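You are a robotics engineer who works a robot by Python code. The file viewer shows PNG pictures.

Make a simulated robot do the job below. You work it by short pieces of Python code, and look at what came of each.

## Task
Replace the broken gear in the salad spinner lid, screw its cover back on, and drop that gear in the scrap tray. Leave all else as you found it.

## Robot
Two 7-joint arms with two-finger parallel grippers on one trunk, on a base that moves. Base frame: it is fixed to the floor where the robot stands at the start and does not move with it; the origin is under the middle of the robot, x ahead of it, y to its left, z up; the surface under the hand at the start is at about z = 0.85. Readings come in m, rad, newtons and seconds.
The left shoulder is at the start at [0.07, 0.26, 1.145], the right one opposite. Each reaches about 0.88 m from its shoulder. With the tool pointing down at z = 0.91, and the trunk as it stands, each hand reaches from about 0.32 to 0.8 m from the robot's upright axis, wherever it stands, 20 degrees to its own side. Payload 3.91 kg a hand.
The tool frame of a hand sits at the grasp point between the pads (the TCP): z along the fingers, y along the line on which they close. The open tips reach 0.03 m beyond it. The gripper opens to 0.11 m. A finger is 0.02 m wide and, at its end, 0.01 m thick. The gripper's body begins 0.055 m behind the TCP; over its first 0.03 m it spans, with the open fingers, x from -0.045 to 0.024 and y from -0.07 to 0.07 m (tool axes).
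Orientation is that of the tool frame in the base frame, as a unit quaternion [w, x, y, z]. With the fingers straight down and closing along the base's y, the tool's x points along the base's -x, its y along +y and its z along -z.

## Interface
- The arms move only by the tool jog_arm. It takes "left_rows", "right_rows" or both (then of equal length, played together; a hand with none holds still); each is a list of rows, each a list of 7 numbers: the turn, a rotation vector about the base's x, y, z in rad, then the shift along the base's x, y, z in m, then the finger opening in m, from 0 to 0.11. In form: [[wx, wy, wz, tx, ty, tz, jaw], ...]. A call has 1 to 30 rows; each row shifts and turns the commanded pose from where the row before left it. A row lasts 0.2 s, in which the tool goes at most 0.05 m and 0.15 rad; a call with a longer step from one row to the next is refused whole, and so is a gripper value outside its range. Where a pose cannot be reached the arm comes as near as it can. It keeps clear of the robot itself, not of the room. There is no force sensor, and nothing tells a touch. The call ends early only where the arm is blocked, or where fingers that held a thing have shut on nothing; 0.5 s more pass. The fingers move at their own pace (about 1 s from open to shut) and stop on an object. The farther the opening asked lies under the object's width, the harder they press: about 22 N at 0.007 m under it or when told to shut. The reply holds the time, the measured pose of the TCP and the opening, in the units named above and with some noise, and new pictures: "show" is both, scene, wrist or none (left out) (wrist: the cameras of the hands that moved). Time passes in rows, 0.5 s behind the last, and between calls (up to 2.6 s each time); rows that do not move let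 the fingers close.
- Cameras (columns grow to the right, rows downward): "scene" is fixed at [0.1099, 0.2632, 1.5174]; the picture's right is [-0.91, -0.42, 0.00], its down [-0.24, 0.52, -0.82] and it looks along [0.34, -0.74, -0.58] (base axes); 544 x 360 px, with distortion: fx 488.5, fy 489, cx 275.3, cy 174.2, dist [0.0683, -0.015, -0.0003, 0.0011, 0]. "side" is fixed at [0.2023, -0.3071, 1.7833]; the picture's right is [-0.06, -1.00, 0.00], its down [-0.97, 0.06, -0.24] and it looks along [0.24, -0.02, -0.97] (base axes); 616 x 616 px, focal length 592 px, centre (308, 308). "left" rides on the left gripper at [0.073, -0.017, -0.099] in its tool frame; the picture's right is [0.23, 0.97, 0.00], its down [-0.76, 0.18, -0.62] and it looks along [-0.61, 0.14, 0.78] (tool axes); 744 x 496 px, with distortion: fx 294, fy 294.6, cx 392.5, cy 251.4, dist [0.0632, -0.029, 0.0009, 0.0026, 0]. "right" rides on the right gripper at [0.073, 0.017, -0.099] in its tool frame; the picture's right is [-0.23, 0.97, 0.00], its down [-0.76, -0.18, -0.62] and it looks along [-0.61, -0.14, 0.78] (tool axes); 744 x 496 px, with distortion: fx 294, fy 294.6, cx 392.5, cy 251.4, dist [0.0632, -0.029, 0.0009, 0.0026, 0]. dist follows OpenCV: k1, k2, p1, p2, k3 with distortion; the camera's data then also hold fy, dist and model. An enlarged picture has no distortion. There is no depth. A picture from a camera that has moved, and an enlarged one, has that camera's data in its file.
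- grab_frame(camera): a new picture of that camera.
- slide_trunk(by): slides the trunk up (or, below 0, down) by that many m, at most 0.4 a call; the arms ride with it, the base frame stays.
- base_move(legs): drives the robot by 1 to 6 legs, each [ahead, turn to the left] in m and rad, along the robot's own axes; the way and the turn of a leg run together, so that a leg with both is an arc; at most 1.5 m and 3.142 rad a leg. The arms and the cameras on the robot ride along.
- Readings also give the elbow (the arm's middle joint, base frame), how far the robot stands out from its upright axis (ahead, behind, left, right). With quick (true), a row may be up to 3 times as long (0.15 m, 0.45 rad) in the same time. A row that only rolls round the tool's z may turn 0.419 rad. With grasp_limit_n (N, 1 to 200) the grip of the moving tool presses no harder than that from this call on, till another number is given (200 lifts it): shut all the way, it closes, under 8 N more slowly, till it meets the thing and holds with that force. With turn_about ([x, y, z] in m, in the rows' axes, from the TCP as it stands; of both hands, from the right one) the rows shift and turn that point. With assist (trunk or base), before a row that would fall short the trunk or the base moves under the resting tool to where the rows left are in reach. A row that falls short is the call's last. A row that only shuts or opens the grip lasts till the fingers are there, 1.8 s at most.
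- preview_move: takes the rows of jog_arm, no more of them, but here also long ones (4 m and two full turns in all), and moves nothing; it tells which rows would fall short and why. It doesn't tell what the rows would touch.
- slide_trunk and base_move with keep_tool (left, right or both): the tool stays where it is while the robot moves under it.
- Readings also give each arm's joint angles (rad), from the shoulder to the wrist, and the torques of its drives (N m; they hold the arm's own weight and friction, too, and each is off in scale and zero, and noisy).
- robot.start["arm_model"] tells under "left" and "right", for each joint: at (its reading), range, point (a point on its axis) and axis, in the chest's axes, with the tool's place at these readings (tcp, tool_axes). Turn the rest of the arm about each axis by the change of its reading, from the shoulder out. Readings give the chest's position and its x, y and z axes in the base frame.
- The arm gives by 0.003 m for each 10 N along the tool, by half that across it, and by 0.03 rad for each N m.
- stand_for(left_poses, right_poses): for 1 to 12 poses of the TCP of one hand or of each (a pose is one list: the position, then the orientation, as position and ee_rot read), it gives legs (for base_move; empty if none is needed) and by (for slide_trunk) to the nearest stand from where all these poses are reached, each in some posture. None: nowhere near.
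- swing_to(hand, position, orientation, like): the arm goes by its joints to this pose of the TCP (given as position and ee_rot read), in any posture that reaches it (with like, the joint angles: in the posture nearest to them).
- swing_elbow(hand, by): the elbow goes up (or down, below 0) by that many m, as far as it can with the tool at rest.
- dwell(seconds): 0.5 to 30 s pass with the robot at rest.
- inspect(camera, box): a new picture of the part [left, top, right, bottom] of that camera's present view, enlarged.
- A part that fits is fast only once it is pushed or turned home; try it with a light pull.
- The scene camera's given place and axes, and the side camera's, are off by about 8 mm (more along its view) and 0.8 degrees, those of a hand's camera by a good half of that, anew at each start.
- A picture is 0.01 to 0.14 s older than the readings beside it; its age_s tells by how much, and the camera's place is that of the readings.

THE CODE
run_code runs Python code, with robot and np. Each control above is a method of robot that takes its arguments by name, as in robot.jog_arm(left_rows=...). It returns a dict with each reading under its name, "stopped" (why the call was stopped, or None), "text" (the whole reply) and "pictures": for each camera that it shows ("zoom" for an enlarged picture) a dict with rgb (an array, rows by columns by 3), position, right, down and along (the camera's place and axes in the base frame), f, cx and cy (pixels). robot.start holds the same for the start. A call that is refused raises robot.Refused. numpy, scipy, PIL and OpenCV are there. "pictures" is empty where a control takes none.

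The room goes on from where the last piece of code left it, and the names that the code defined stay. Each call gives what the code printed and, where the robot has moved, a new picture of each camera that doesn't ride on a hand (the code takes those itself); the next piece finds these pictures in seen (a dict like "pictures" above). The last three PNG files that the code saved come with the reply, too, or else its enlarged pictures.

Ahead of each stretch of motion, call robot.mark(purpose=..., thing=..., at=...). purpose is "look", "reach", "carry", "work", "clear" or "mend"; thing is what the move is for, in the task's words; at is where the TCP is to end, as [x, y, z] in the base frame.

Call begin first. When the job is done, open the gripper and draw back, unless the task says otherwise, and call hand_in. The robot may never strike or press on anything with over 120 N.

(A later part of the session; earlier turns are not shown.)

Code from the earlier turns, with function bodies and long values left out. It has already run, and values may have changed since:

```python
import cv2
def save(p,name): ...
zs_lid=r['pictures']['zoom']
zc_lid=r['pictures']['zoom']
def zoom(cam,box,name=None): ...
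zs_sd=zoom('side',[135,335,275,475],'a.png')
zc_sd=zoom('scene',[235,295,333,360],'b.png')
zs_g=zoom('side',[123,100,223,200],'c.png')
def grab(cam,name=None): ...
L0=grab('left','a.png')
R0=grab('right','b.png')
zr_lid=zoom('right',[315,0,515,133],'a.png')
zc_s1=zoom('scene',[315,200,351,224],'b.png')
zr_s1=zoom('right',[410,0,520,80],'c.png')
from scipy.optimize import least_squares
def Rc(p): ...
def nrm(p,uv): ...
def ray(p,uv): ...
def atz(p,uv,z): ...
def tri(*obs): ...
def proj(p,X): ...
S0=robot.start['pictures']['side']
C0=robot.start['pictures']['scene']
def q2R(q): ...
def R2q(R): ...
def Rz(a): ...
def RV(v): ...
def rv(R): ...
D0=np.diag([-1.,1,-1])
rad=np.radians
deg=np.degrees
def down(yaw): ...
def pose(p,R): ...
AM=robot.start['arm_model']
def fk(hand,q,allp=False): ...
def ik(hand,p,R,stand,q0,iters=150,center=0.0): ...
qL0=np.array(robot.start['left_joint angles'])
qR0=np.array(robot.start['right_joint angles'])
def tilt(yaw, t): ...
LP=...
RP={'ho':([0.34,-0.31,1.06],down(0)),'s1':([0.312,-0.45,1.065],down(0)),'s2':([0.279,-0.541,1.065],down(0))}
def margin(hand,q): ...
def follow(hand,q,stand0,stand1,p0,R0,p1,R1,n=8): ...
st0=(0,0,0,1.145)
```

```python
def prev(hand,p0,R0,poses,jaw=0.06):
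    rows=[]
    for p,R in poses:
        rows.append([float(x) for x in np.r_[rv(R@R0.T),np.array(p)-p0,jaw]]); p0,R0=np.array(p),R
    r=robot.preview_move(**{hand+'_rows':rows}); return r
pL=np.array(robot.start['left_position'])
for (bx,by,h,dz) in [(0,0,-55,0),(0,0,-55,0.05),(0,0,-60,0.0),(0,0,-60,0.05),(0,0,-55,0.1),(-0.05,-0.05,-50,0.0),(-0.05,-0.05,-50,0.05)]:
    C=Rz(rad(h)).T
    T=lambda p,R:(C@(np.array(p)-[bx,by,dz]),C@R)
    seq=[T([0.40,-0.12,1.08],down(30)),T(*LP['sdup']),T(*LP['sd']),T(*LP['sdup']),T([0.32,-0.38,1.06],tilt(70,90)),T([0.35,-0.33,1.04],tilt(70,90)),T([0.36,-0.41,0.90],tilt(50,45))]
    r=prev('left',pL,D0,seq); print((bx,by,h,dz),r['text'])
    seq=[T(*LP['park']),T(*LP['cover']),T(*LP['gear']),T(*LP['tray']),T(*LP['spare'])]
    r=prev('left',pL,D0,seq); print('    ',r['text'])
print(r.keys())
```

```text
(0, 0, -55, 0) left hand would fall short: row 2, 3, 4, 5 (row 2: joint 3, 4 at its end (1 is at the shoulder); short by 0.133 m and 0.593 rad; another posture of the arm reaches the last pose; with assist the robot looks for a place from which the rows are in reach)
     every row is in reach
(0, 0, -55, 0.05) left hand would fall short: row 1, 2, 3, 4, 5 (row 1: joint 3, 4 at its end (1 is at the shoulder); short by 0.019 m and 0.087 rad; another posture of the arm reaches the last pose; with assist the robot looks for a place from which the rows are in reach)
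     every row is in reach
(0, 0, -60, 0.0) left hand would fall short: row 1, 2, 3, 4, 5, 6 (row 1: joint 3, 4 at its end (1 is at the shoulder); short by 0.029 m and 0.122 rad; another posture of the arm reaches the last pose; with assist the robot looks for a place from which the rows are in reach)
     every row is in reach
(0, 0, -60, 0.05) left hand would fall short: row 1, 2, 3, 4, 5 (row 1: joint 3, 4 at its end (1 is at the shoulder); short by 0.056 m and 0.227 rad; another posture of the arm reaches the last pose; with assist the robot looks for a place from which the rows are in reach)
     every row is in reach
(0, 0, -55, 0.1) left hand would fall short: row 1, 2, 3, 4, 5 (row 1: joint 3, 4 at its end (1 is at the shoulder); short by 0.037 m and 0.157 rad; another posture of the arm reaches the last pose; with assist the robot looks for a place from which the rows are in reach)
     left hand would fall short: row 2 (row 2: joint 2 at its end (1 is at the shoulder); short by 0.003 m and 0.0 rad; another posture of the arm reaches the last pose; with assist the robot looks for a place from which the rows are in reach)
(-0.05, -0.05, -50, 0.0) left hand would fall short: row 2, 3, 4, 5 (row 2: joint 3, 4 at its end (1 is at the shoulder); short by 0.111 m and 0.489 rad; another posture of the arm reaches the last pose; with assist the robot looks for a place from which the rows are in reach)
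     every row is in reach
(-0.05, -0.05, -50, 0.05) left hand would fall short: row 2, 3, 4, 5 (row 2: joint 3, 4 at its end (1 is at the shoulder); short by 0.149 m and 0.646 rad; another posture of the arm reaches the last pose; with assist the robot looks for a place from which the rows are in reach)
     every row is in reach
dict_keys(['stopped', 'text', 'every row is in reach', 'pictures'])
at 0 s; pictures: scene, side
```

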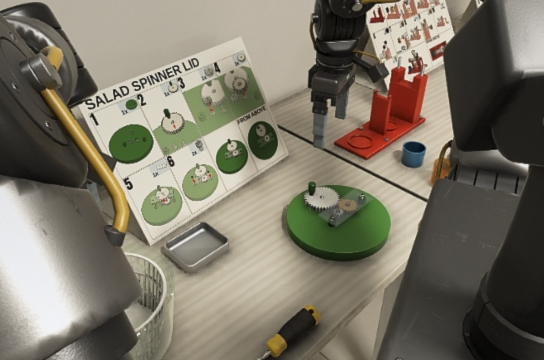

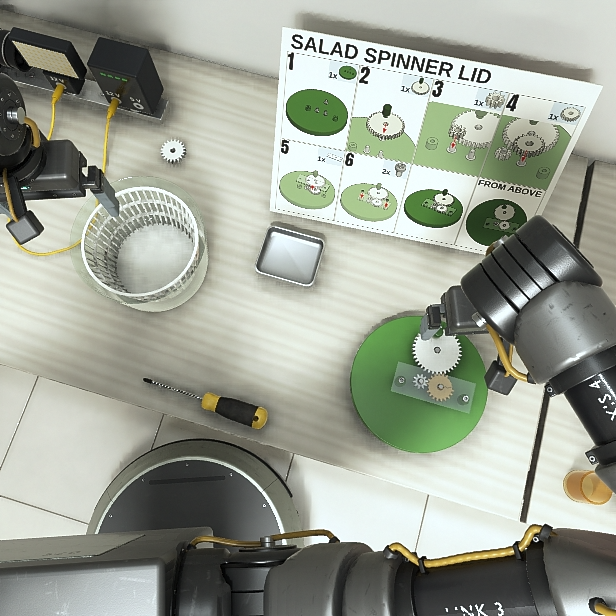

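```python
print('chest corner',tri((S0,(212,535)),(C0,(441,180))))
for z in (1.2,1.22,1.25): print(z,atz(C0,(441,180),z),atz(C0,(376,359),z),atz(S0,(2,541),z),atz(S0,(212,533),z))
for uv in[(447,100),(456,150),(482,0),(520,200),(465,330)]:
    o,d=ray(C0,uv); print(uv,[np.round(o+d*(y-o[1])/d[1],3) for y in(0,-0.05,-0.09)])
def best(hand,p,R,st,seeds):
    b=None
    for s in seeds:
        q,e,P=ik(hand,p,R,st,s,iters=90,center=0.1)
        m=margin(hand,q)[:6].min()
        if e<1e-3 and (b is None or m>b[0]): b=(m,q,P)
    return b
LP['ho']=([0.33,-0.42,1.05],tilt(70,90)); LP['steady']=([0.36,-0.41,0.90],tilt(50,45)); RP['ho']=([0.33,-0.42,1.18],down(0))
for st in [(0,0,rad(-55),1.145),(0,0,rad(-55),1.22),(-0.05,0,rad(-53),1.145),(-0.05,0,rad(-53),1.22),(-0.09,0,rad(-51),1.22)]:
    print('stand',np.array(st))
    for hand,PP in(('left',LP),('right',RP)):
        for k,(p,R) in PP.items():
            if k in('ho70','ho110','park','tray'):continue
            b=best(hand,p,R,st,[[1.9,0.1,-2,1.5,-1,0.4,0],[1.0,0.4,-1.3,1.8,-.5,-0.4,-1.5]])
            print('  ',hand,k,None if b is None else (round(b[0],2),np.round(b[1],2),np.round(b[2][3],2)))
```

```text
chest corner (array([ 0.132 , -0.2139,  1.1973]), array([0.0055, 0.0055]))
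1.2 [ 0.1265 -0.2112  1.2   ] [0.1332 0.0359 1.2   ] [ 0.1447 -0.02    1.2   ] [ 0.1395 -0.2139  1.2   ]
1.22 [ 0.1254 -0.1813  1.22  ] [0.1317 0.0502 1.22  ] [ 0.1466 -0.0298  1.22  ] [ 0.1417 -0.2171  1.22  ]
1.25 [ 0.1238 -0.1365  1.25  ] [0.1295 0.0717 1.25  ] [ 0.1496 -0.0446  1.25  ] [ 0.1449 -0.2219  1.25  ]
(447, 100) [array([0.126, 0.   , 1.394]), array([ 0.129, -0.05 ,  1.37 ]), array([ 0.131, -0.09 ,  1.351])]
(456, 150) [array([0.115, 0.   , 1.364]), array([ 0.116, -0.05 ,  1.335]), array([ 0.117, -0.09 ,  1.312])]
(482, 0) [array([0.121, 0.   , 1.448]), array([ 0.123, -0.05 ,  1.434]), array([ 0.125, -0.09 ,  1.424])]
(520, 200) [array([0.075, 0.   , 1.34 ]), array([ 0.069, -0.05 ,  1.307]), array([ 0.063, -0.09 ,  1.28 ])]
(465, 330) [array([0.08, 0.  , 1.22]), array([ 0.075, -0.05 ,  1.164]), array([ 0.07 , -0.09 ,  1.118])]
stand [ 0.      0.     -0.9599  1.145 ]
   left sd None
   left sdup None
   left ho (np.float64(0.32), array([ 1.22,  0.72, -1.49,  2.19,  0.14, -0.48, -1.92]), array([ 0.6 , -0.01,  1.04]))
   left steady (np.float64(0.65), array([ 1.48,  0.61, -1.64,  1.87, -0.69, -0.03, -1.69]), array([ 0.6 , -0.06,  1.11]))
   left cover (np.float64(0.01), array([ 1.85, -0.39, -2.24,  0.81, -1.14,  0.71, -1.26]), array([ 0.31, -0.28,  1.22]))
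   left gear (np.float64(0.11), array([ 1.85, -0.29, -2.14,  0.96, -1.17,  0.58, -1.93]), array([ 0.34, -0.27,  1.23]))
   left spare (np.float64(0.14), array([ 1.9 ,  1.04, -2.13,  1.45, -1.32,  0.19, -2.5 ]), array([0.63, 0.1 , 1.2 ]))
   right ho (np.float64(0.11), array([ 2.46, -0.29, -2.28,  1.08, -1.13,  1.19,  1.93]), array([ 0.07, -0.33,  1.41]))
   right s1 (np.float64(0.26), array([ 2.2 , -0.1 , -2.05,  1.31, -1.21,  0.74,  2.  ]), array([ 0.06, -0.42,  1.35]))
   right s2 (np.float64(0.23), array([ 2.16, -0.02, -2.18,  1.17, -1.24,  0.78,  1.75]), array([ 0.04, -0.45,  1.34]))
stand [ 0.      0.     -0.9599  1.22  ]
   left sd (np.float64(0.06), array([ 1.68,  0.19, -2.09,  2.46, -1.15, -0.3 , -0.37]), array([ 0.51, -0.19,  1.25]))
   left sdup None
   left ho (np.float64(0.41), array([ 1.07,  0.7 , -1.57,  2.1 ,  0.3 , -0.36, -2.11]), array([ 0.59, -0.  ,  1.07]))
   left steady (np.float64(0.74), array([ 1.33,  0.59, -1.68,  1.77, -0.6 , -0.07, -1.84]), array([ 0.59, -0.06,  1.14]))
   left cover None
   left gear (np.float64(0.1), array([ 1.67, -0.3 , -2.11,  0.86, -1.18,  0.44, -2.  ]), array([ 0.34, -0.28,  1.24]))
   left spare (np.float64(0.26), array([ 1.67,  1.04, -2.03,  1.39, -1.21,  0.12, -2.52]), array([0.63, 0.09, 1.23]))
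   right ho (np.float64(0.21), array([ 2.29, -0.19, -2.08,  1.23, -1.2 ,  0.87,  2.01]), array([ 0.07, -0.38,  1.45]))
   right s1 (np.float64(0.26), array([ 2.03, -0.07, -2.  ,  1.37, -1.21,  0.54,  2.05]), array([ 0.07, -0.45,  1.38]))
   right s2 (np.float64(0.23), array([ 2.01,  0.03, -2.1 ,  1.24, -1.23,  0.58,  1.8 ]), array([ 0.04, -0.48,  1.37]))
stand [-0.05   0.    -0.925  1.145]
   left sd (np.float64(0.03), array([ 1.9 ,  0.36, -2.01,  2.49, -1.13, -0.05, -0.54]), array([ 0.5 , -0.11,  1.25]))
   left sdup (np.float64(0.0), array([ 2.18,  0.43, -1.91,  2.51, -1.09,  0.27, -0.52]), array([ 0.48, -0.06,  1.34]))
   left ho (np.float64(0.43), array([ 1.01,  0.72, -1.12,  2.08, -0.15, -0.3 , -1.91]), array([0.54, 0.03, 1.  ]))
   left steady (np.float64(0.78), array([ 1.51,  0.62, -1.67,  1.73, -0.68,  0.11, -1.79]), array([ 0.55, -0.04,  1.12]))
   left cover (np.float64(0.0), array([ 1.89, -0.4 , -2.51,  0.84, -0.83,  0.89, -1.12]), array([ 0.27, -0.26,  1.23]))
   left gear (np.float64(0.09), array([ 1.84, -0.31, -2.25,  0.84, -1.13,  0.69, -2.05]), array([ 0.3 , -0.26,  1.22]))
   left spare (np.float64(0.21), array([ 1.87,  0.89, -2.23,  1.13, -1.26,  0.35, -2.68]), array([0.57, 0.07, 1.2 ]))
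   right ho (np.float64(0.0), array([ 2.42, -0.4 , -2.51,  0.91, -0.84,  1.37,  2.1 ]), array([ 0.06, -0.31,  1.39]))
   right s1 (np.float64(0.17), array([ 2.17, -0.23, -2.16,  1.06, -1.21,  0.86,  1.92]), array([ 0.06, -0.39,  1.34]))
   right s2 (np.float64(0.24), array([ 2.13, -0.16, -2.33,  0.93, -1.22,  0.94,  1.69]), array([ 0.05, -0.42,  1.32]))
stand [-0.05   0.    -0.925  1.22 ]
   left sd (np.float64(0.13), array([ 1.68,  0.35, -2.07,  2.38, -1.17, -0.26, -0.63]), array([ 0.5 , -0.13,  1.24]))
   left sdup (np.float64(0.01), array([ 1.97,  0.37, -1.99,  2.5 , -1.12,  0.02, -0.53]), array([ 0.49, -0.1 ,  1.35]))
   left ho (np.float64(0.52), array([ 1.13,  0.74, -1.59,  1.99,  0.26, -0.21, -2.01]), array([0.55, 0.02, 1.09]))
   left steady (np.float64(0.86), array([ 1.37,  0.59, -1.7 ,  1.64, -0.59,  0.08, -1.92]), array([ 0.54, -0.05,  1.15]))
   left cover None
   left gear (np.float64(0.08), array([ 1.67, -0.32, -2.25,  0.75, -1.11,  0.58, -2.09]), array([ 0.3 , -0.27,  1.24]))
   left spare (np.float64(0.32), array([ 1.67,  0.88, -2.16,  1.07, -1.14,  0.3 , -2.68]), array([0.58, 0.06, 1.23]))
   right ho (np.float64(0.06), array([ 2.27, -0.34, -2.26,  0.98, -1.14,  1.05,  1.96]), array([ 0.07, -0.35,  1.43]))
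   right s1 (np.float64(0.22), array([ 2.01, -0.19, -2.07,  1.12, -1.23,  0.63,  1.96]), array([ 0.07, -0.42,  1.36]))
   right s2 (np.float64(0.22), array([ 1.98, -0.09, -2.17,  1.  , -1.25,  0.68,  1.72]), array([ 0.04, -0.46,  1.35]))
stand [-0.09    0.     -0.8901  1.22  ]
   left sd (np.float64(0.22), array([ 1.67,  0.45, -2.04,  2.3 , -1.18, -0.21, -0.83]), array([ 0.49, -0.08,  1.24]))
   left sdup (np.float64(0.1), array([ 1.95,  0.47, -2.  ,  2.41, -1.16,  0.05, -0.74]), array([ 0.48, -0.06,  1.34]))
   left ho (np.float64(0.63), array([ 1.17,  0.74, -1.6 ,  1.89,  0.23, -0.08, -1.94]), array([0.51, 0.04, 1.1 ]))
   left steady (np.float64(0.83), array([ 1.4 ,  0.56, -1.74,  1.5 , -0.59,  0.21, -1.98]), array([ 0.5 , -0.04,  1.16]))
   left cover None
   left gear (np.float64(0.03), array([ 1.67, -0.37, -2.47,  0.63, -0.97,  0.78, -2.09]), array([ 0.25, -0.26,  1.23]))
   left spare (np.float64(0.18), array([ 1.64,  0.68, -2.39,  0.73, -1.03,  0.59, -2.76]), array([0.52, 0.01, 1.22]))
   right ho None
   right s1 (np.float64(0.11), array([ 1.99, -0.29, -2.19,  0.9 , -1.22,  0.76,  1.88]), array([ 0.06, -0.39,  1.35]))
   right s2 (np.float64(0.2), array([ 1.96, -0.21, -2.34,  0.79, -1.2 ,  0.86,  1.69]), array([ 0.05, -0.43,  1.34]))
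at 0 s; pictures: none, as the robot has not moved
```

```python
for h in (-25,-30,-35,-40,-45):
    C=Rz(rad(h)).T
    T=lambda p,R:(C@(np.array(p)),C@R)
    seq=[T([0.33,-0.2,1.0],down(60)),T([0.293,-0.170,0.94],down(69)),T(*LP['sd']),T([0.30,-0.18,0.93],down(69)),T([0.36,-0.24,1.0],tilt(80,20)),(np.array([0.55,0.03,1.06]),tilt(130,90))]
    r=prev('left',pL,D0,seq); print(h,r['text'])
    b=best('left',*LP['sd'],(0,0,rad(h),1.145),[[1.9,0.1,-2,1.5,-1,0.4,0]]); print(b[0],b[1])
ref={}
ref['side_poster1']=zoom('side',[265,110,405,250]); ref['side_poster2']=zoom('side',[380,140,520,280])
ref['scene_poster']=zoom('scene',[110,110,310,250],'a.png')
ref['left_poster']=zoom('left',[0,60,340,286],'b.png')
ref['right_poster']=zoom('right',[295,200,575,386],'c.png')
ref['left_gear']=zoom('left',[260,205,360,272]); ref['side_lid']=zoom('side',[340,305,500,465]); ref['scene_lid']=zoom('scene',[270,170,410,270]); ref['side_tray']=zoom('side',[240,205,340,305])
```

```text
-25 every row is in reach
0.2273401322813586 [ 1.8904 -0.1741 -1.8809  2.067  -1.1036  0.11   -0.8544]
-30 every row is in reach
0.2975325780955531 [ 1.8919 -0.1039 -1.8958  2.148  -1.101   0.0811 -0.7662]
-35 every row is in reach
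0.28365189025142623 [ 1.8939 -0.0353 -1.9112  2.2296 -1.1     0.0509 -0.6762]
-40 every row is in reach
0.20131433711339453 [ 1.897   0.0311 -1.9282  2.312  -1.0997  0.0191 -0.5839]
-45 every row is in reach
0.11822220636408831 [ 1.9019  0.0941 -1.9483  2.395  -1.0983 -0.015  -0.4888]
at 0 s; pictures: scene, side, a.png, b.png, c.png
```

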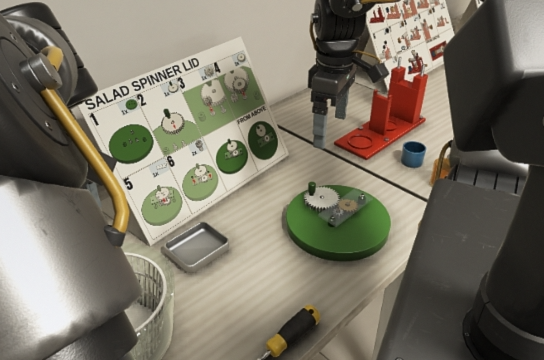

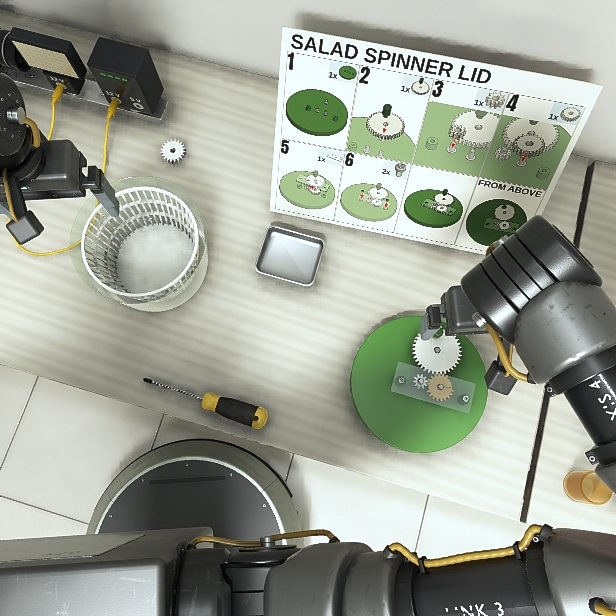

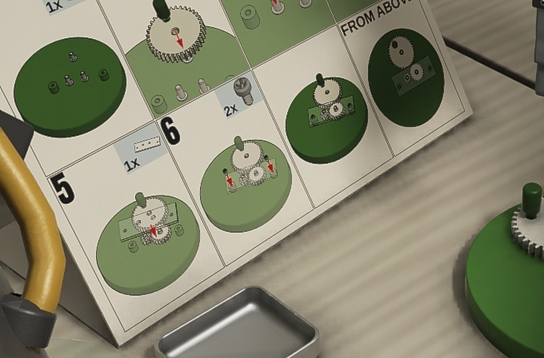

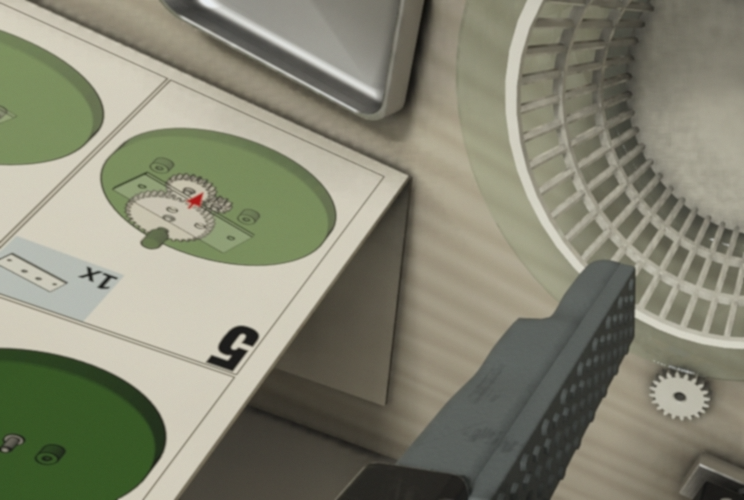

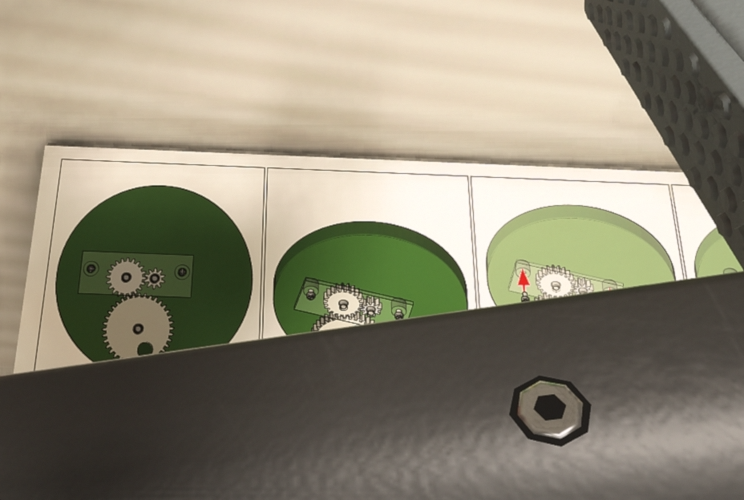

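```python
ref['Lf1']=zoom('left',[215,160,335,240]); ref['Lf2']=zoom('left',[460,205,580,285])
ref['Rf1']=zoom('right',[205,200,325,280]); ref['Rf2']=zoom('right',[485,145,605,225])
def grid(ps,n=2):
    ims=[p['rgb'] if isinstance(p,dict) else p for p in ps]
    H=max(i.shape[0] for i in ims);W=max(i.shape[1] for i in ims)
    out=np.zeros((H*((len(ims)+n-1)//n),W*n,3),np.uint8)
    for k,i in enumerate(ims): out[(k//n)*H:(k//n)*H+i.shape[0],(k%n)*W:(k%n)*W+i.shape[1]]=i
    return out
def fingerlines(gap):
    Ls=[]
    for s in(-1,1):
        y0=s*gap/2;y1=s*(gap/2+0.01)
        c=[(-.01,y0,.03),(.01,y0,.03),(.01,y1,.03),(-.01,y1,.03)]
        for i in range(4): Ls.append((c[i],c[(i+1)%4])); Ls.append((c[i],(c[i][0],c[i][1],-0.01)))
    return np.array(Ls)
def drawl(p,Ls,col=(255,0,0),im=None):
    im=p['rgb'].copy() if im is None else im
    for a,b in Ls:
        u=proj(p,np.array(a,float));v=proj(p,np.array(b,float))
        cv2.line(im,tuple(int(round(x*16)) for x in u),tuple(int(round(x*16)) for x in v),col,1,cv2.LINE_AA,4)
    return im
ims=[]
for k,hand in(('Lf1','left'),('Lf2','left'),('Rf1','right'),('Rf2','right')):
    P=np.array(robot.start[hand+'_position']);R=q2R(robot.start[hand+'_ee_rot'])
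    ims.append(drawl(ref[k],fingerlines(0.11)@R.T+P))
    print(k,R.T@(ref[k]['position']-P),(R.T@Rc(ref[k])).T)
save(grid(ims),'a.png')
ref['scene_rf']=zoom('scene',[275,95,365,155]); ref['side_lf']=zoom('side',[50,140,150,240])
```

```text
Lf1 [ 0.0733 -0.0192 -0.0981] [[ 0.2253  0.9743  0.0002]
 [-0.7615  0.1762 -0.6238]
 [-0.6078  0.1404  0.7816]]
Lf2 [ 0.0733 -0.0192 -0.0981] [[ 0.2253  0.9743  0.0002]
 [-0.7615  0.1762 -0.6238]
 [-0.6078  0.1404  0.7816]]
Rf1 [ 0.0726  0.0172 -0.099 ] [[-0.227   0.9739 -0.0014]
 [-0.7595 -0.178  -0.6257]
 [-0.6096 -0.141   0.7801]]
Rf2 [ 0.0726  0.0172 -0.099 ] [[-0.227   0.9739 -0.0014]
 [-0.7595 -0.178  -0.6257]
 [-0.6096 -0.141   0.7801]]
at 0 s; pictures: a.png
```

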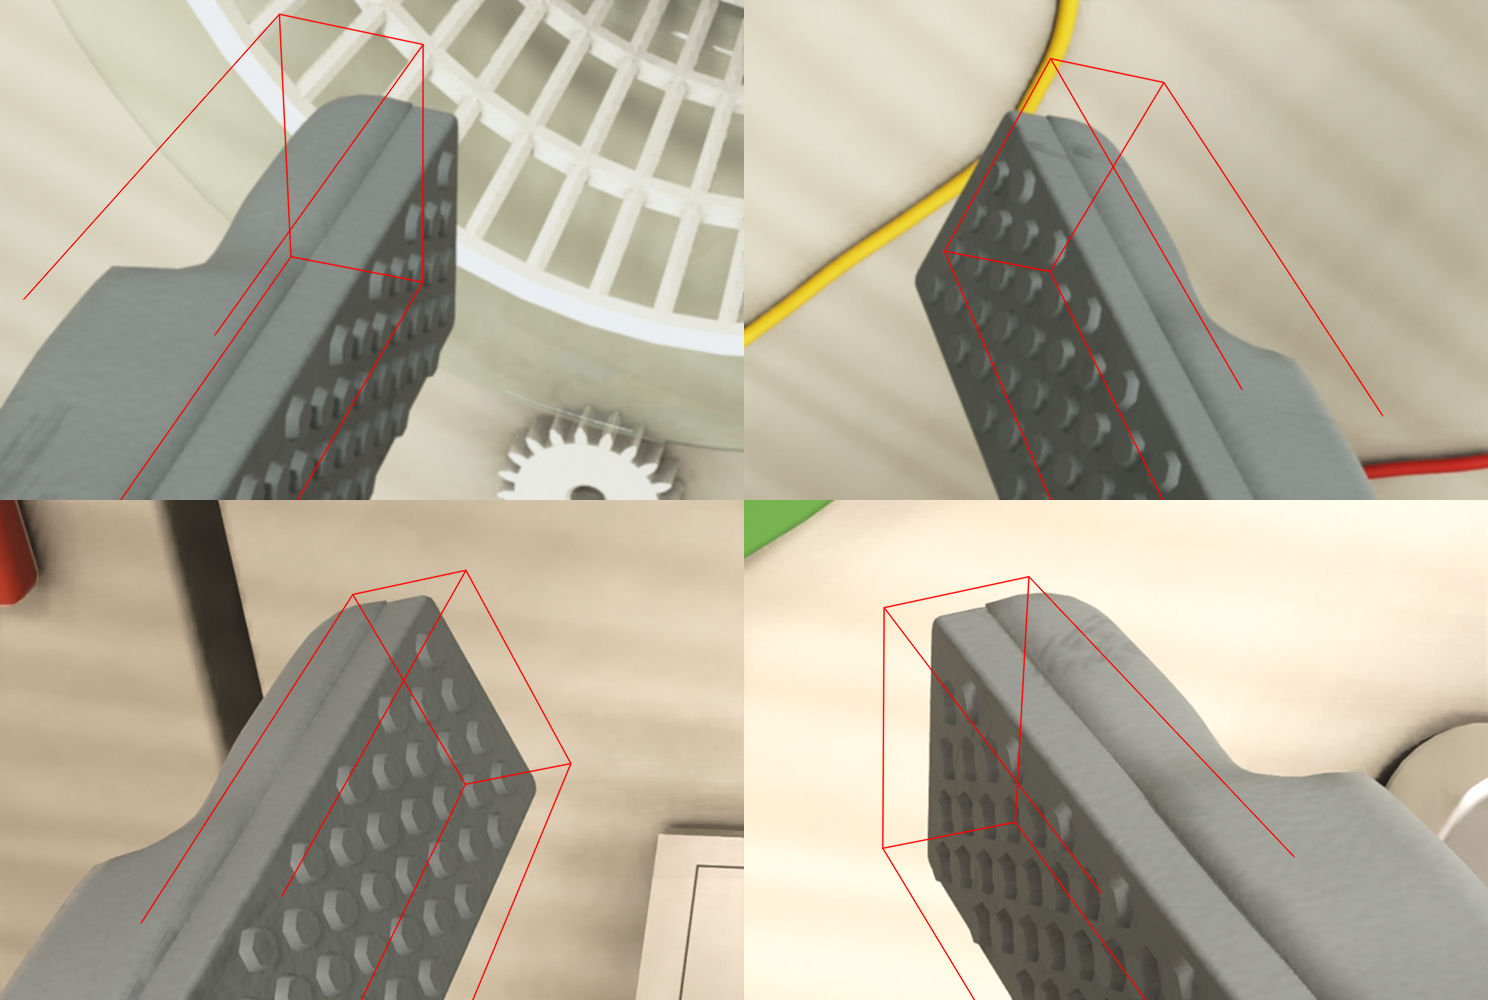

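```python
log=[robot.start]
def last(): return log[-1]
def meas(hand,r=None):
    r=r or log[-1]; return np.array(r[hand+'_position']),q2R(r[hand+'_ee_rot'])
robot.mark(purpose='reach',thing='screwdriver',at=[0.293,-0.170,0.885])
r=robot.base_move(legs=[[0,float(rad(-32))]]); log.append(r); print(r['text'])
for k,v in r['pictures'].items(): print(k,{a:b for a,b in v.items() if a!='rgb'})
L1=grab('left','a.png');R1=grab('right','b.png')
for p,hand in((L1,'left'),(R1,'right')):
    P,R=meas(hand); print(R.T@(p['position']-P),(R.T@Rc(p)).T)
```

```text
time: 2.4
left_position: [0.4317, -0.3007, 1.1185]
left_ee_rot: [0.0, 0.279, 0.96, 0.001]
left_finger_gap: 0.1101
left_joint angles: [2.461, -0.213, -2.339, 1.377, -0.705, 1.019, -3.004]
left_joint torques: [23.16, 7.47, 3.0, -5.02, 0.04, 0.12, 0.03]
left_elbow: [0.3524, -0.0384, 1.4139]
right_position: [0.0188, -0.6323, 1.0644]
right_ee_rot: [0.001, 0.278, 0.961, 0.002]
right_finger_gap: 0.11
right_joint angles: [-0.08, 2.129, 0.18, 2.04, -1.367, 0.529, 2.169]
right_joint torques: [6.36, 11.37, 2.8, -2.29, 0.09, -0.12, -0.39]
right_elbow: [-0.2083, -0.5523, 1.3462]
trunk travel left (down, up): [-0.655, 0.285]
robot x, y, heading: [0.0047, -0.0013, -0.564]
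stands out: [0.573, 0.284, 0.327, 0.662]
chest position: [-0.0013, -0.0008, 1.1456]
chest axes: [[0.845, -0.5347, 0.0], [0.5347, 0.845, 0.0007], [-0.0004, -0.0006, 1.0]]
scene {'position': array([0.1099, 0.2632, 1.5174]), 'right': array([-0.9096, -0.4154,  0.    ]), 'down': array([-0.2396,  0.5247, -0.8169]), 'along': array([ 0.3393, -0.7431, -0.5768]), 'f': 488.5, 'cx': 275.3, 'cy': 174.2, 'fy': 489.0, 'dist': array([ 0.0683, -0.015 , -0.0003,  0.0011,  0.    ]), 'model': 'radial', 'age_s': 0.034}
[ 0.0728 -0.0178 -0.0995] [[ 0.2284  0.9736  0.0015]
 [-0.761   0.1794 -0.6235]
 [-0.6073  0.1413  0.7818]]
[ 0.0717  0.0161 -0.0992] [[-0.2281  0.9736  0.0036]
 [-0.7615 -0.1761 -0.6237]
 [-0.6067 -0.145   0.7816]]
at 2 s; pictures: scene, side, a.png, b.png
```

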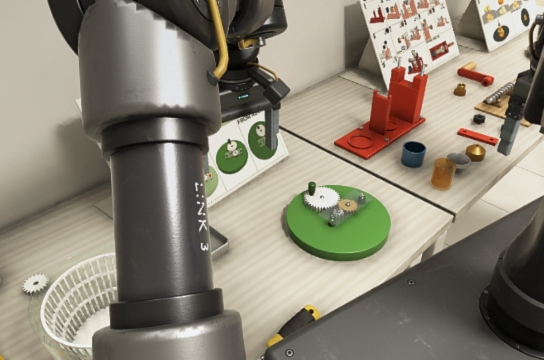

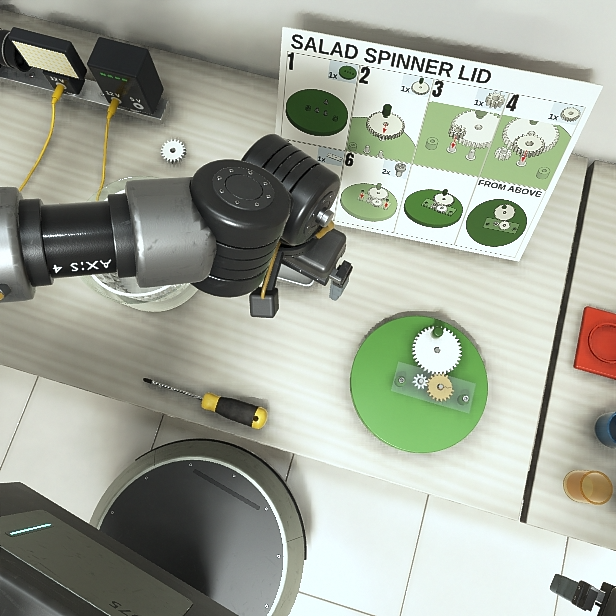

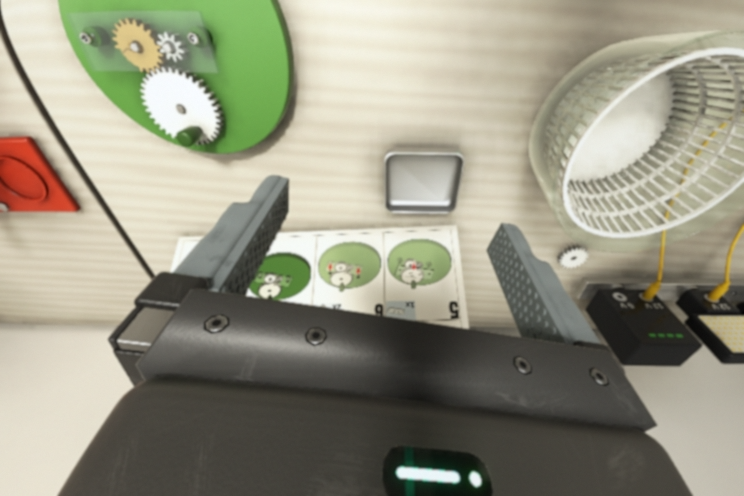

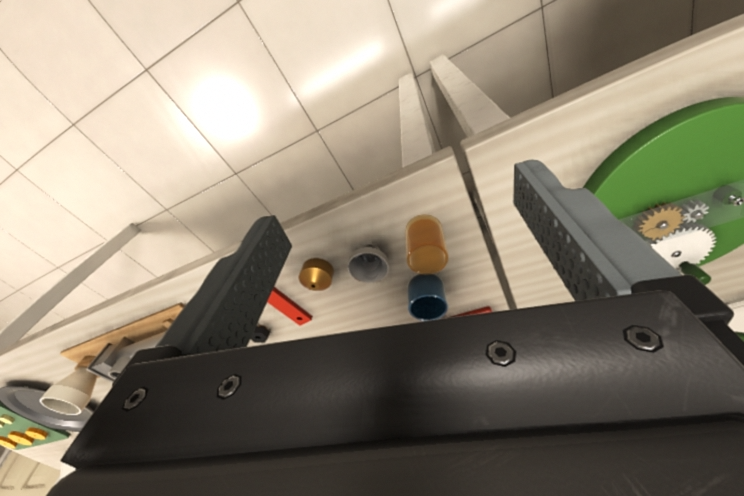

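```python
for a,b in((L0,L1),(R0,R1)):
    dR=Rc(b)@Rc(a).T; print(rv(dR), b['position']-dR@a['position'])
z1={}
z1['L_lid']=zoom('left',[60,5,260,145]); z1['L_post']=zoom('left',[300,205,480,325]); z1['L_gear']=zoom('left',[530,228,616,286]); z1['R_lid']=zoom('right',[610,180,744,280])
z1['C_gear']=zoom('scene',[0,258,80,312]); z1['S_post']=zoom('side',[380,140,540,300])
save(grid([z1['L_lid'],z1['L_post'],z1['L_gear'],z1['R_lid']]),'a.png')
save(grid([z1['C_gear'],z1['S_post'],ref['side_poster1'],ref['left_gear']]),'b.png')
```

```text
[-0.0012  0.001  -0.5625] [-0.0025 -0.0011  0.0029]
[ 0.0003  0.0007 -0.5643] [-0.0022 -0.0006  0.0001]
at 2 s; pictures: a.png, b.png
```

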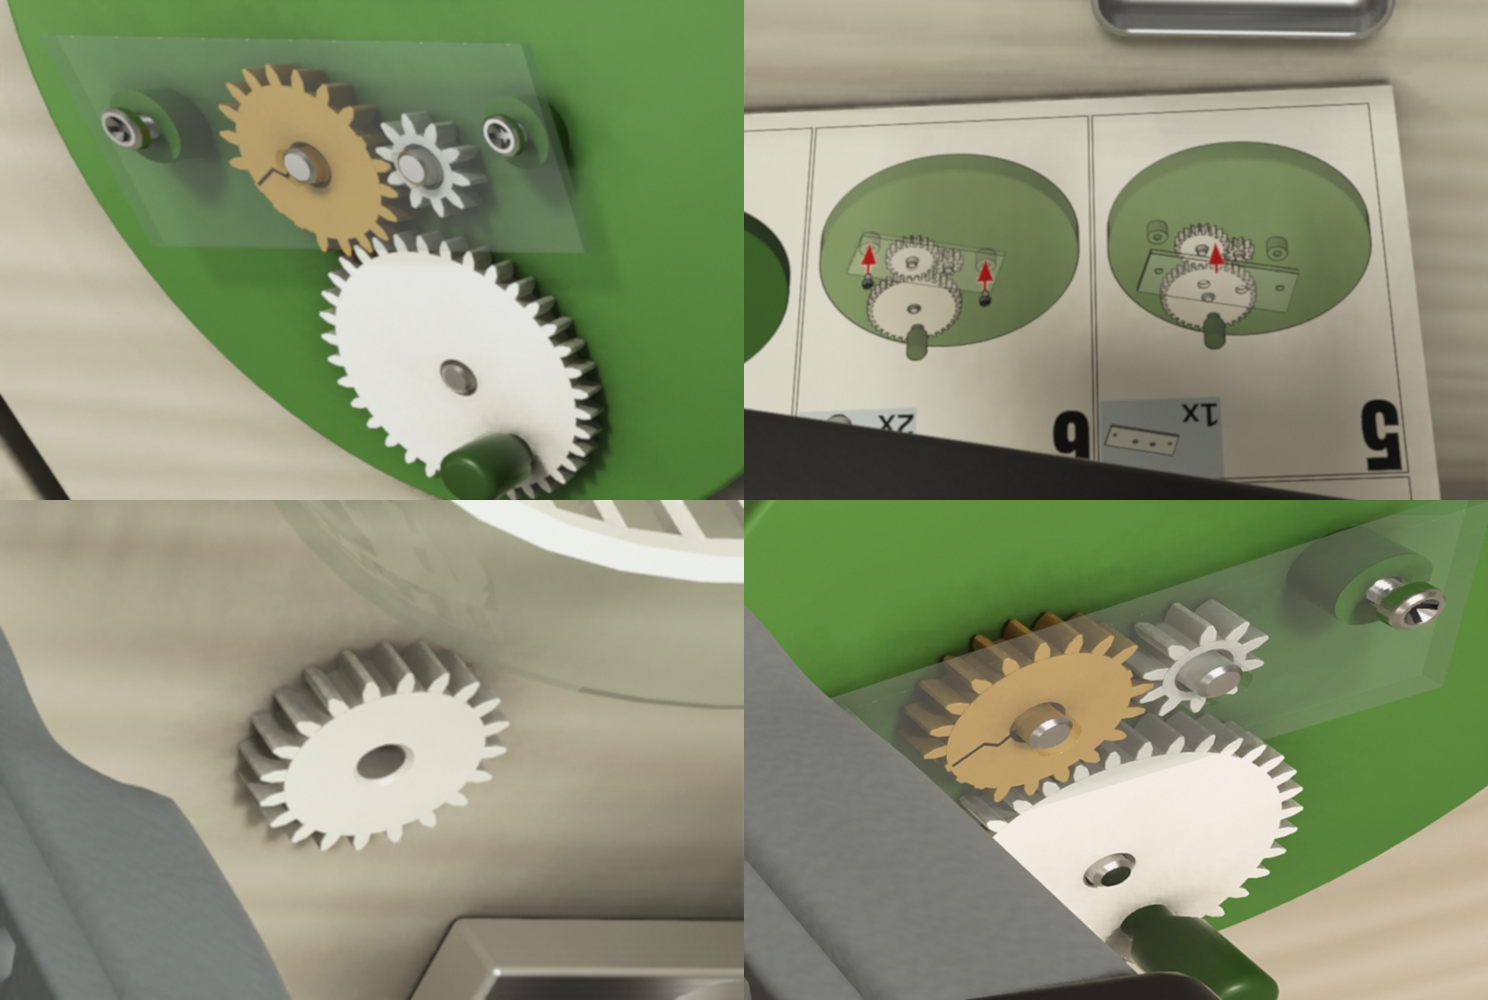

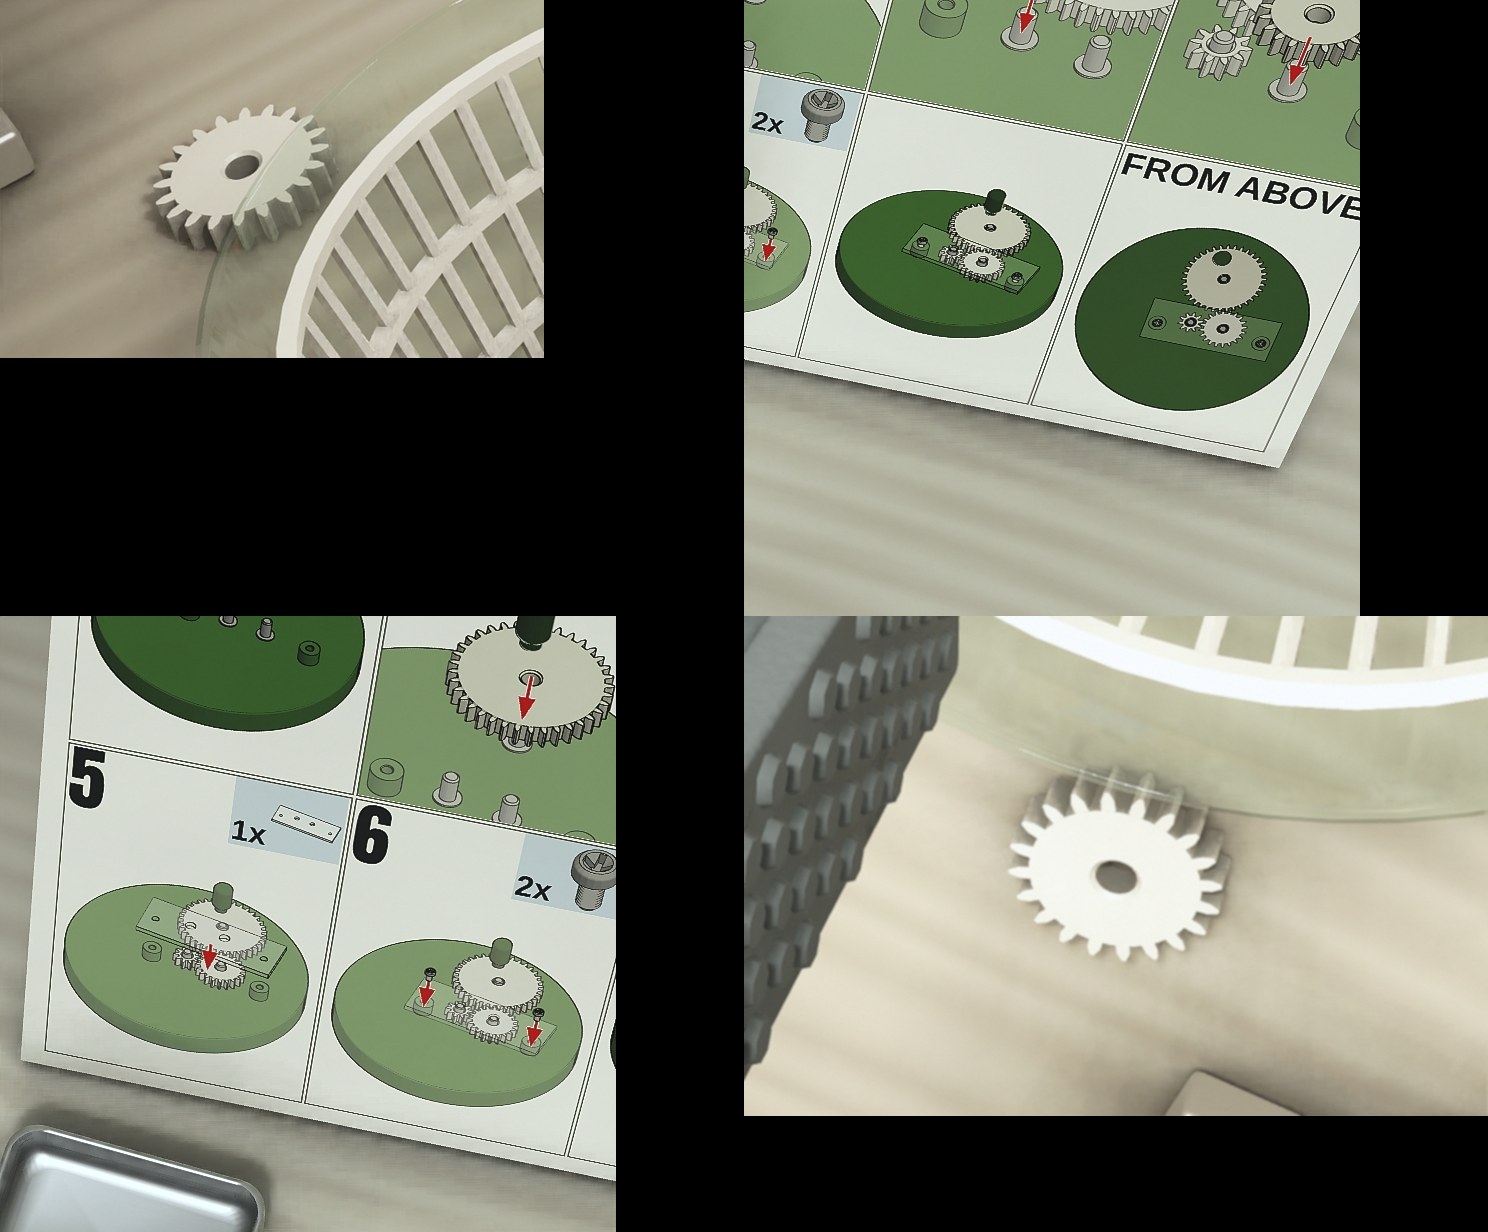

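```python
def orth(M):
    u,s,vt=np.linalg.svd(M); return u@vt
NOM={'left':(np.array([0.073,-0.017,-0.099]),orth(np.array([[0.227,0.9739,0],[-0.761,0.1774,-0.624],[-0.6077,0.1416,0.7814]]).T)),
     'right':(np.array([0.073,0.017,-0.099]),orth(np.array([[-0.227,0.9739,0],[-0.761,-0.1774,-0.624],[-0.6077,-0.1416,0.7814]]).T))}
FIX={'scene':(C0['position'].copy(),Rc(C0)),'side':(S0['position'].copy(),Rc(S0))}
def toolfrom(p,hand):
    R=Rc(p)@NOM[hand][1].T; return p['position']-R@NOM[hand][0],R
VIEWS={}; OBS=[]; FOBS=[]
def view(name,hand,P,R,sp=0.0007,sr=0.0015): VIEWS[name]=(hand,np.array(P),np.array(R),sp,sr)
def avgpose(lst):
    P=np.mean([a for a,b in lst],0); R=orth(np.mean([b for a,b in lst],0)); return P,R
def add(v,p,sig=1.5,off=(0,0),**kw):
    for k,uv in kw.items(): OBS.append((v,k,nrm(p,(uv[0]-off[0],uv[1]-off[1]))[:2],sig/p['f']))
for nm,hand,p,r in(('L0','left',L0,log[0]),('R0','right',R0,log[0]),('L1','left',L1,log[1]),('R1','right',R1,log[1])):
    view(nm,hand,*avgpose([toolfrom(p,hand),meas(hand,r)]))
add('side',zs_lid,s1=(126.5,353),s2=(503,462),pinS=(241,357),pinM=(357,390),pinB=(336,174),c1=(109,243),c2=(63,416),c3=(526,549),c4=(565,373))
add('scene',zc_lid,s1=(258,256),s2=(423,134),pinS=(290,219),pinM=(342,182),pinB=(200,145),c1=(180,244),c3=(481,150),c4=(381,100))
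add('scene',zc_s1,sig=2,s1=(262,242),pinS=(349,146),pinM=(490,42),c1=(50,211))
add('R0',zr_lid,s1=(608,144),s2=(103,69),pinS=(451,170),pinM=(301,147),pinB=(346,436),c1=(618,303),c2=(690,29),c4=(50,226))
add('R0',zr_s1,s1=(463,233),pinS=(193,277),c2=(603,35))
add('L1',z1['L_lid'],s1=(499,135),s2=(119,128),pinS=(413,168),pinM=(298,166),pinB=(456,378),c1=(583,252),c2=(519,44),c3=(45,36))
add('R1',z1['R_lid'],off=(744,500),s1=(1419,612),pinS=(1219,682),pinM=(1052,734),pinB=(1116,873),c1=(1443,686))
add('side',zs_g,gear=(308,311)); add('scene',z1['C_gear'],gear=(242,163)); add('L0',ref['left_gear'],off=(744,616),gear=(1115,880)); add('L1',z1['L_gear'],off=(0,500),gear=(385,765))
add('side',ref['side_poster1'],off=(0,616),p0=(21,1060),p1=(45,1051),p2=(303,1103),p5=(69,741),p6=(354,796))
add('side',z1['S_post'],off=(744,0),p3=(797,356),p4=(1030,404),p8=(1264,452),p9=(1279,468))
add('scene',ref['scene_poster'],p0=(121,348),p1=(126,331),p2=(225,267),p3=(312,210),p4=(391,159),p8=(462,113),p9=(473,114),p5=(47,177),p6=(156,120))
add('L0',ref['left_poster'],p0=(411,176),p1=(384,177),p2=(168,80),p5=(235,376))
add('L1',z1['L_post'],off=(744,0),p0=(1391,85),p1=(1368,103),p2=(1090,115),p3=(814,128),p5=(1409,474))
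add('R0',ref['right_poster'],p9=(45,145),p8=(62,159),p4=(266,167),p3=(470,176),p2=(671,184))
add('side',zs_sd,sig=3,sdh=(530,367)); add('scene',zc_sd,sig=3,sdh=(422,91))
def addf(hand,p,gap,sx,sy,uv): FOBS.append((hand,gap,sx,sy,nrm(p,uv)[:2],2.5/p['f']))
addf('left',ref['Lf1'],.11,1,-1,(458,114));addf('left',ref['Lf1'],.11,-1,-1,(455,328));addf('left',ref['Lf2'],.11,1,1,(267,110));addf('left',ref['Lf2'],.11,-1,1,(170,279))
addf('right',ref['Rf1'],.11,1,-1,(430,95));addf('right',ref['Rf1'],.11,-1,-1,(537,288));addf('right',ref['Rf2'],.11,1,1,(190,119));addf('right',ref['Rf2'],.11,-1,1,(184,362))
PT={};CAL={k:np.zeros(6) for k in('scene','side','left','right')};VD={};FG=np.array([0.01,0.03,0.0])
EXTRA=[]
def campose(v,CAL=CAL,VD=VD):
    if v in FIX:
        P,R=FIX[v];c=CAL[v]; return P+R@c[:3],R@cv2.Rodrigues(c[3:])[0]
    hand,P,R,_,_=VIEWS[v];d=VD.get(v,np.zeros(6));c=CAL[hand]
    P=P+d[:3];R=cv2.Rodrigues(d[3:])[0]@R
    return P+R@(NOM[hand][0]+c[:3]),R@NOM[hand][1]@cv2.Rodrigues(c[3:])[0]
def BA(verbose=True):
    global FG
    names=sorted({o[1] for o in OBS}); vs=sorted({o[0] for o in OBS if o[0] not in FIX}); cams=list(CAL)
    for n in names:
        if n not in PT:
            A=np.eye(3)*1e-6;b=np.array([.3,-.4,.89])*1e-6
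            for v,k,xy,s in OBS:
                if k==n:
                    P,R=campose(v);d=R@np.r_[xy,1];d/=np.linalg.norm(d);M=np.eye(3)-np.outer(d,d);A+=M;b+=M@P
            PT[n]=np.linalg.solve(A,b)
    x0=np.r_[np.concatenate([CAL[c] for c in cams]),np.concatenate([VD.get(v,np.zeros(6)) for v in vs]),np.concatenate([PT[n] for n in names]),FG]
    allv=vs+list(FIX); vi=np.array([allv.index(o[0]) for o in OBS]); ni=np.array([names.index(o[1]) for o in OBS]); XY=np.array([o[2] for o in OBS]); SG=np.array([o[3] for o in OBS])[:,None]
    def un(x):
        cal={c:x[6*i:6*i+6] for i,c in enumerate(cams)};o=24
        vd={v:x[o+6*i:o+6*i+6] for i,v in enumerate(vs)};o+=6*len(vs)
        return cal,vd,x[o:-3].reshape(-1,3),x[-3:]
    def res(x):
        cal,vd,pt,fg=un(x); cp=[campose(v,cal,vd) for v in allv]
        Ps=np.array([c[0] for c in cp]);Rs=np.array([c[1] for c in cp])
        c=np.einsum('ni,nij->nj',pt[ni]-Ps[vi],Rs[vi]); out=[((c[:,:2]/c[:,2:]-XY)/SG).ravel()]
        for hand,gap,sx,sy,xy,s in FOBS:
            cc=cal[hand]; c=(np.array([sx*fg[0],sy*(gap/2+fg[2]),fg[1]])-NOM[hand][0]-cc[:3])@(NOM[hand][1]@cv2.Rodrigues(cc[3:])[0]); out.append((c[:2]/c[2]-xy)/s)
        for c in cams: out.append(cal[c]/(np.r_[.006,.006,.012,[.01]*3] if c in FIX else np.r_[[.004]*3,[.006]*3]))
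        for v in vs: out.append(vd[v]/np.r_[[VIEWS[v][3]]*3,[VIEWS[v][4]]*3])
        out.append((fg-[0.01,0.03,0.0003])/[0.0007,0.0005,0.0005])
        d=dict(zip(names,pt))
        for f in EXTRA: out.append(np.atleast_1d(f(d)))
        return np.concatenate(out)
    s=least_squares(res,x0,x_scale=1e-3,loss='soft_l1',f_scale=2.5)
    cal,vd,pt,fg=un(s.x); CAL.update(cal);VD.update(vd);PT.update(dict(zip(names,pt)));FG=fg
    sd=np.sqrt(np.diag(np.linalg.pinv(s.jac.T@s.jac))); cs,_,ps,_=un(sd)
    e=s.fun[:2*len(OBS)].reshape(-1,2)
    if verbose:
        print('rms',np.sqrt((e**2).mean()),'FG',FG,'finger res',np.round(s.fun[2*len(OBS):2*len(OBS)+2*len(FOBS)],1))
        for c in cams: print(c,np.round(CAL[c]*1e3,1),'+-',np.round(cs[c]*1e3,1))
        for v in vs: print(v,np.round(VD[v]*1e3,1))
        print('outl',[(o[0],o[1],np.round(x,1)) for o,x in zip(OBS,e) if np.abs(x).max()>2.5])
    return dict(zip(names,ps))
EXTRA.append(lambda d:np.array([d['s1'][2]-d['s2'][2],d['pinS'][2]-d['pinM'][2],d['c1'][2]-d['c2'][2],d['c1'][2]-d['c4'][2],d['c3'][2]-d['c4'][2],d['p0'][2]-d['p9'][2],d['p1'][2]-d['p8'][2]])/0.0002)
sd=BA()
for k in PT: print(k,PT[k],np.round(sd[k]*1e3,1))
def fixp(p,v):
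    q=dict(p); P,R=campose(v) if isinstance(v,str) else v
    q['position']=P;q['right'],q['down'],q['along']=R.T; return q
```

```text
rms 0.4735937217486142 FG [0.0096 0.0299 0.0004] finger res [-0.1  0.2 -0.3 -1.2 -0.3 -0.2  0.5  0.9 -0.1 -0.1  0.6 -0.1 -0.3 -0.1  0.1  0.5]
scene [-1.9 -0.7  5.8 -6.7  1.5 -2.9] +- [3.  3.4 2.  3.5 3.  2.2]
side [ 3.4 -1.  10.8  6.4 -6.6  0.9] +- [2.7 3.8 2.  4.3 3.  1.8]
left [ 8.2 -3.9 -4.  -3.2 -0.5 -1.2] +- [0.8 0.4 1.2 3.4 2.3 1.4]
right [-3.2  0.5  7.3 -1.2 -5.6 -2.4] +- [0.7 0.5 1.1 3.2 2.7 1.5]
L0 [-0.1 -0.2  0.3 -0.4 -0.1 -0.5]
L1 [ 1.1  0.4 -0.3 -0.1 -0.2  1.2]
R0 [-0.9 -0.1  0.1 -0.2  0.1  0.2]
R1 [-0.1 -0.1 -0.  -0.4  0.3 -0.2]
outl []
c1 [ 0.3427 -0.4499  0.8879] [1.  0.7 1.6]
c2 [ 0.2997 -0.4345  0.8879] [0.9 0.7 1.6]
c3 [ 0.2592 -0.5468  0.8877] [1.  0.9 1.6]
c4 [ 0.3021 -0.5627  0.8878] [1.  0.9 1.6]
gear [ 0.7348 -0.1055  0.8598] [1.9 0.9 2. ]
p0 [ 0.6152 -0.2656  0.8533] [1.6 0.8 2.1]
p1 [ 0.6153 -0.2753  0.8605] [1.6 0.8 2. ]
p2 [ 0.5876 -0.3709  0.8609] [1.5 0.9 2. ]
p3 [ 0.5609 -0.4678  0.8597] [1.5 1.  2.1]
p4 [ 0.5337 -0.5649  0.8582] [1.7 1.3 2.5]
p5 [ 0.6782 -0.2932  0.9738] [1.6 0.8 1.8]
p6 [ 0.6505 -0.3891  0.9745] [1.8 1.  2.4]
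p8 [ 0.505  -0.66    0.8605] [1.5 1.5 2. ]
p9 [ 0.4996 -0.6683  0.8533] [1.5 1.5 2.1]
pinB [ 0.3572 -0.5114  0.8835] [1.  0.8 1.6]
pinM [ 0.301  -0.5097  0.8863] [1.  0.7 1.6]
pinS [ 0.3115 -0.4811  0.8863] [0.9 0.7 1.6]
s1 [ 0.3138 -0.4512  0.8916] [0.9 0.7 1.6]
s2 [ 0.2803 -0.5431  0.8917] [1.  0.8 1.6]
sdh [ 0.2724 -0.2304  0.879 ] [1.2 1.2 2.5]
at 2 s; pictures: none, as the robot has not moved
```

```python
ps=fixp(zs_sd,'side');pc=fixp(zc_sd,'scene')
print(tri((ps,(298,281)),(pc,(192,310))))
tip0=atz(ps,(36,195),0.863);neck0=atz(ps,(298,281),0.865);butt0=atz(ps,(581,374),0.866)
print(tip0,neck0,butt0,np.linalg.norm(tip0-butt0),np.linalg.norm(neck0-butt0))
ax=(tip0-butt0);ax/=np.linalg.norm(ax);print(deg(np.arctan2(ax[1],ax[0])))
def ortho(p,c,ex,ey,res,W,H,im=None):
    u,v=np.meshgrid((np.arange(W)-W/2)*res,(np.arange(H)-H/2)*res)
    X=np.array(c)+u[...,None]*np.array(ex)+v[...,None]*np.array(ey)
    uv=proj(p,X.reshape(-1,3)).reshape(H,W,2).astype(np.float32)
    return cv2.remap(p['rgb'] if im is None else im,uv[...,0],uv[...,1],cv2.INTER_CUBIC)
ey=np.cross(ax,[0,0,1.]);ey/=np.linalg.norm(ey)
im=ortho(ps,butt0+ax*0.1,ax,ey,0.0002,1100,300)
d=pc['position']-neck0;ey2=np.cross(ax,d);ey2/=np.linalg.norm(ey2)
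im2=ortho(pc,butt0+ax*0.1,ax,ey2,0.0002,1100,300)
for i in(im,im2):
    for k in range(0,21): cv2.line(i,(50+50*k,0),(50+50*k,300 if k%5==0 else 30),(255,0,0),1)
    for k in range(-2,3): cv2.line(i,(0,150+50*k),(1100,150+50*k),(0,128,255),1)
save(grid([im,im2],1),'a.png')
```

```text
(array([ 0.308 , -0.1491,  0.8598]), array([0.0001, 0.0001]))
[ 0.3434 -0.0583  0.863 ] [ 0.3075 -0.15    0.865 ] [ 0.2696 -0.2467  0.866 ] 0.20232392567461702 0.10384803744844255
68.59062017379779
at 2 s; pictures: a.png
```

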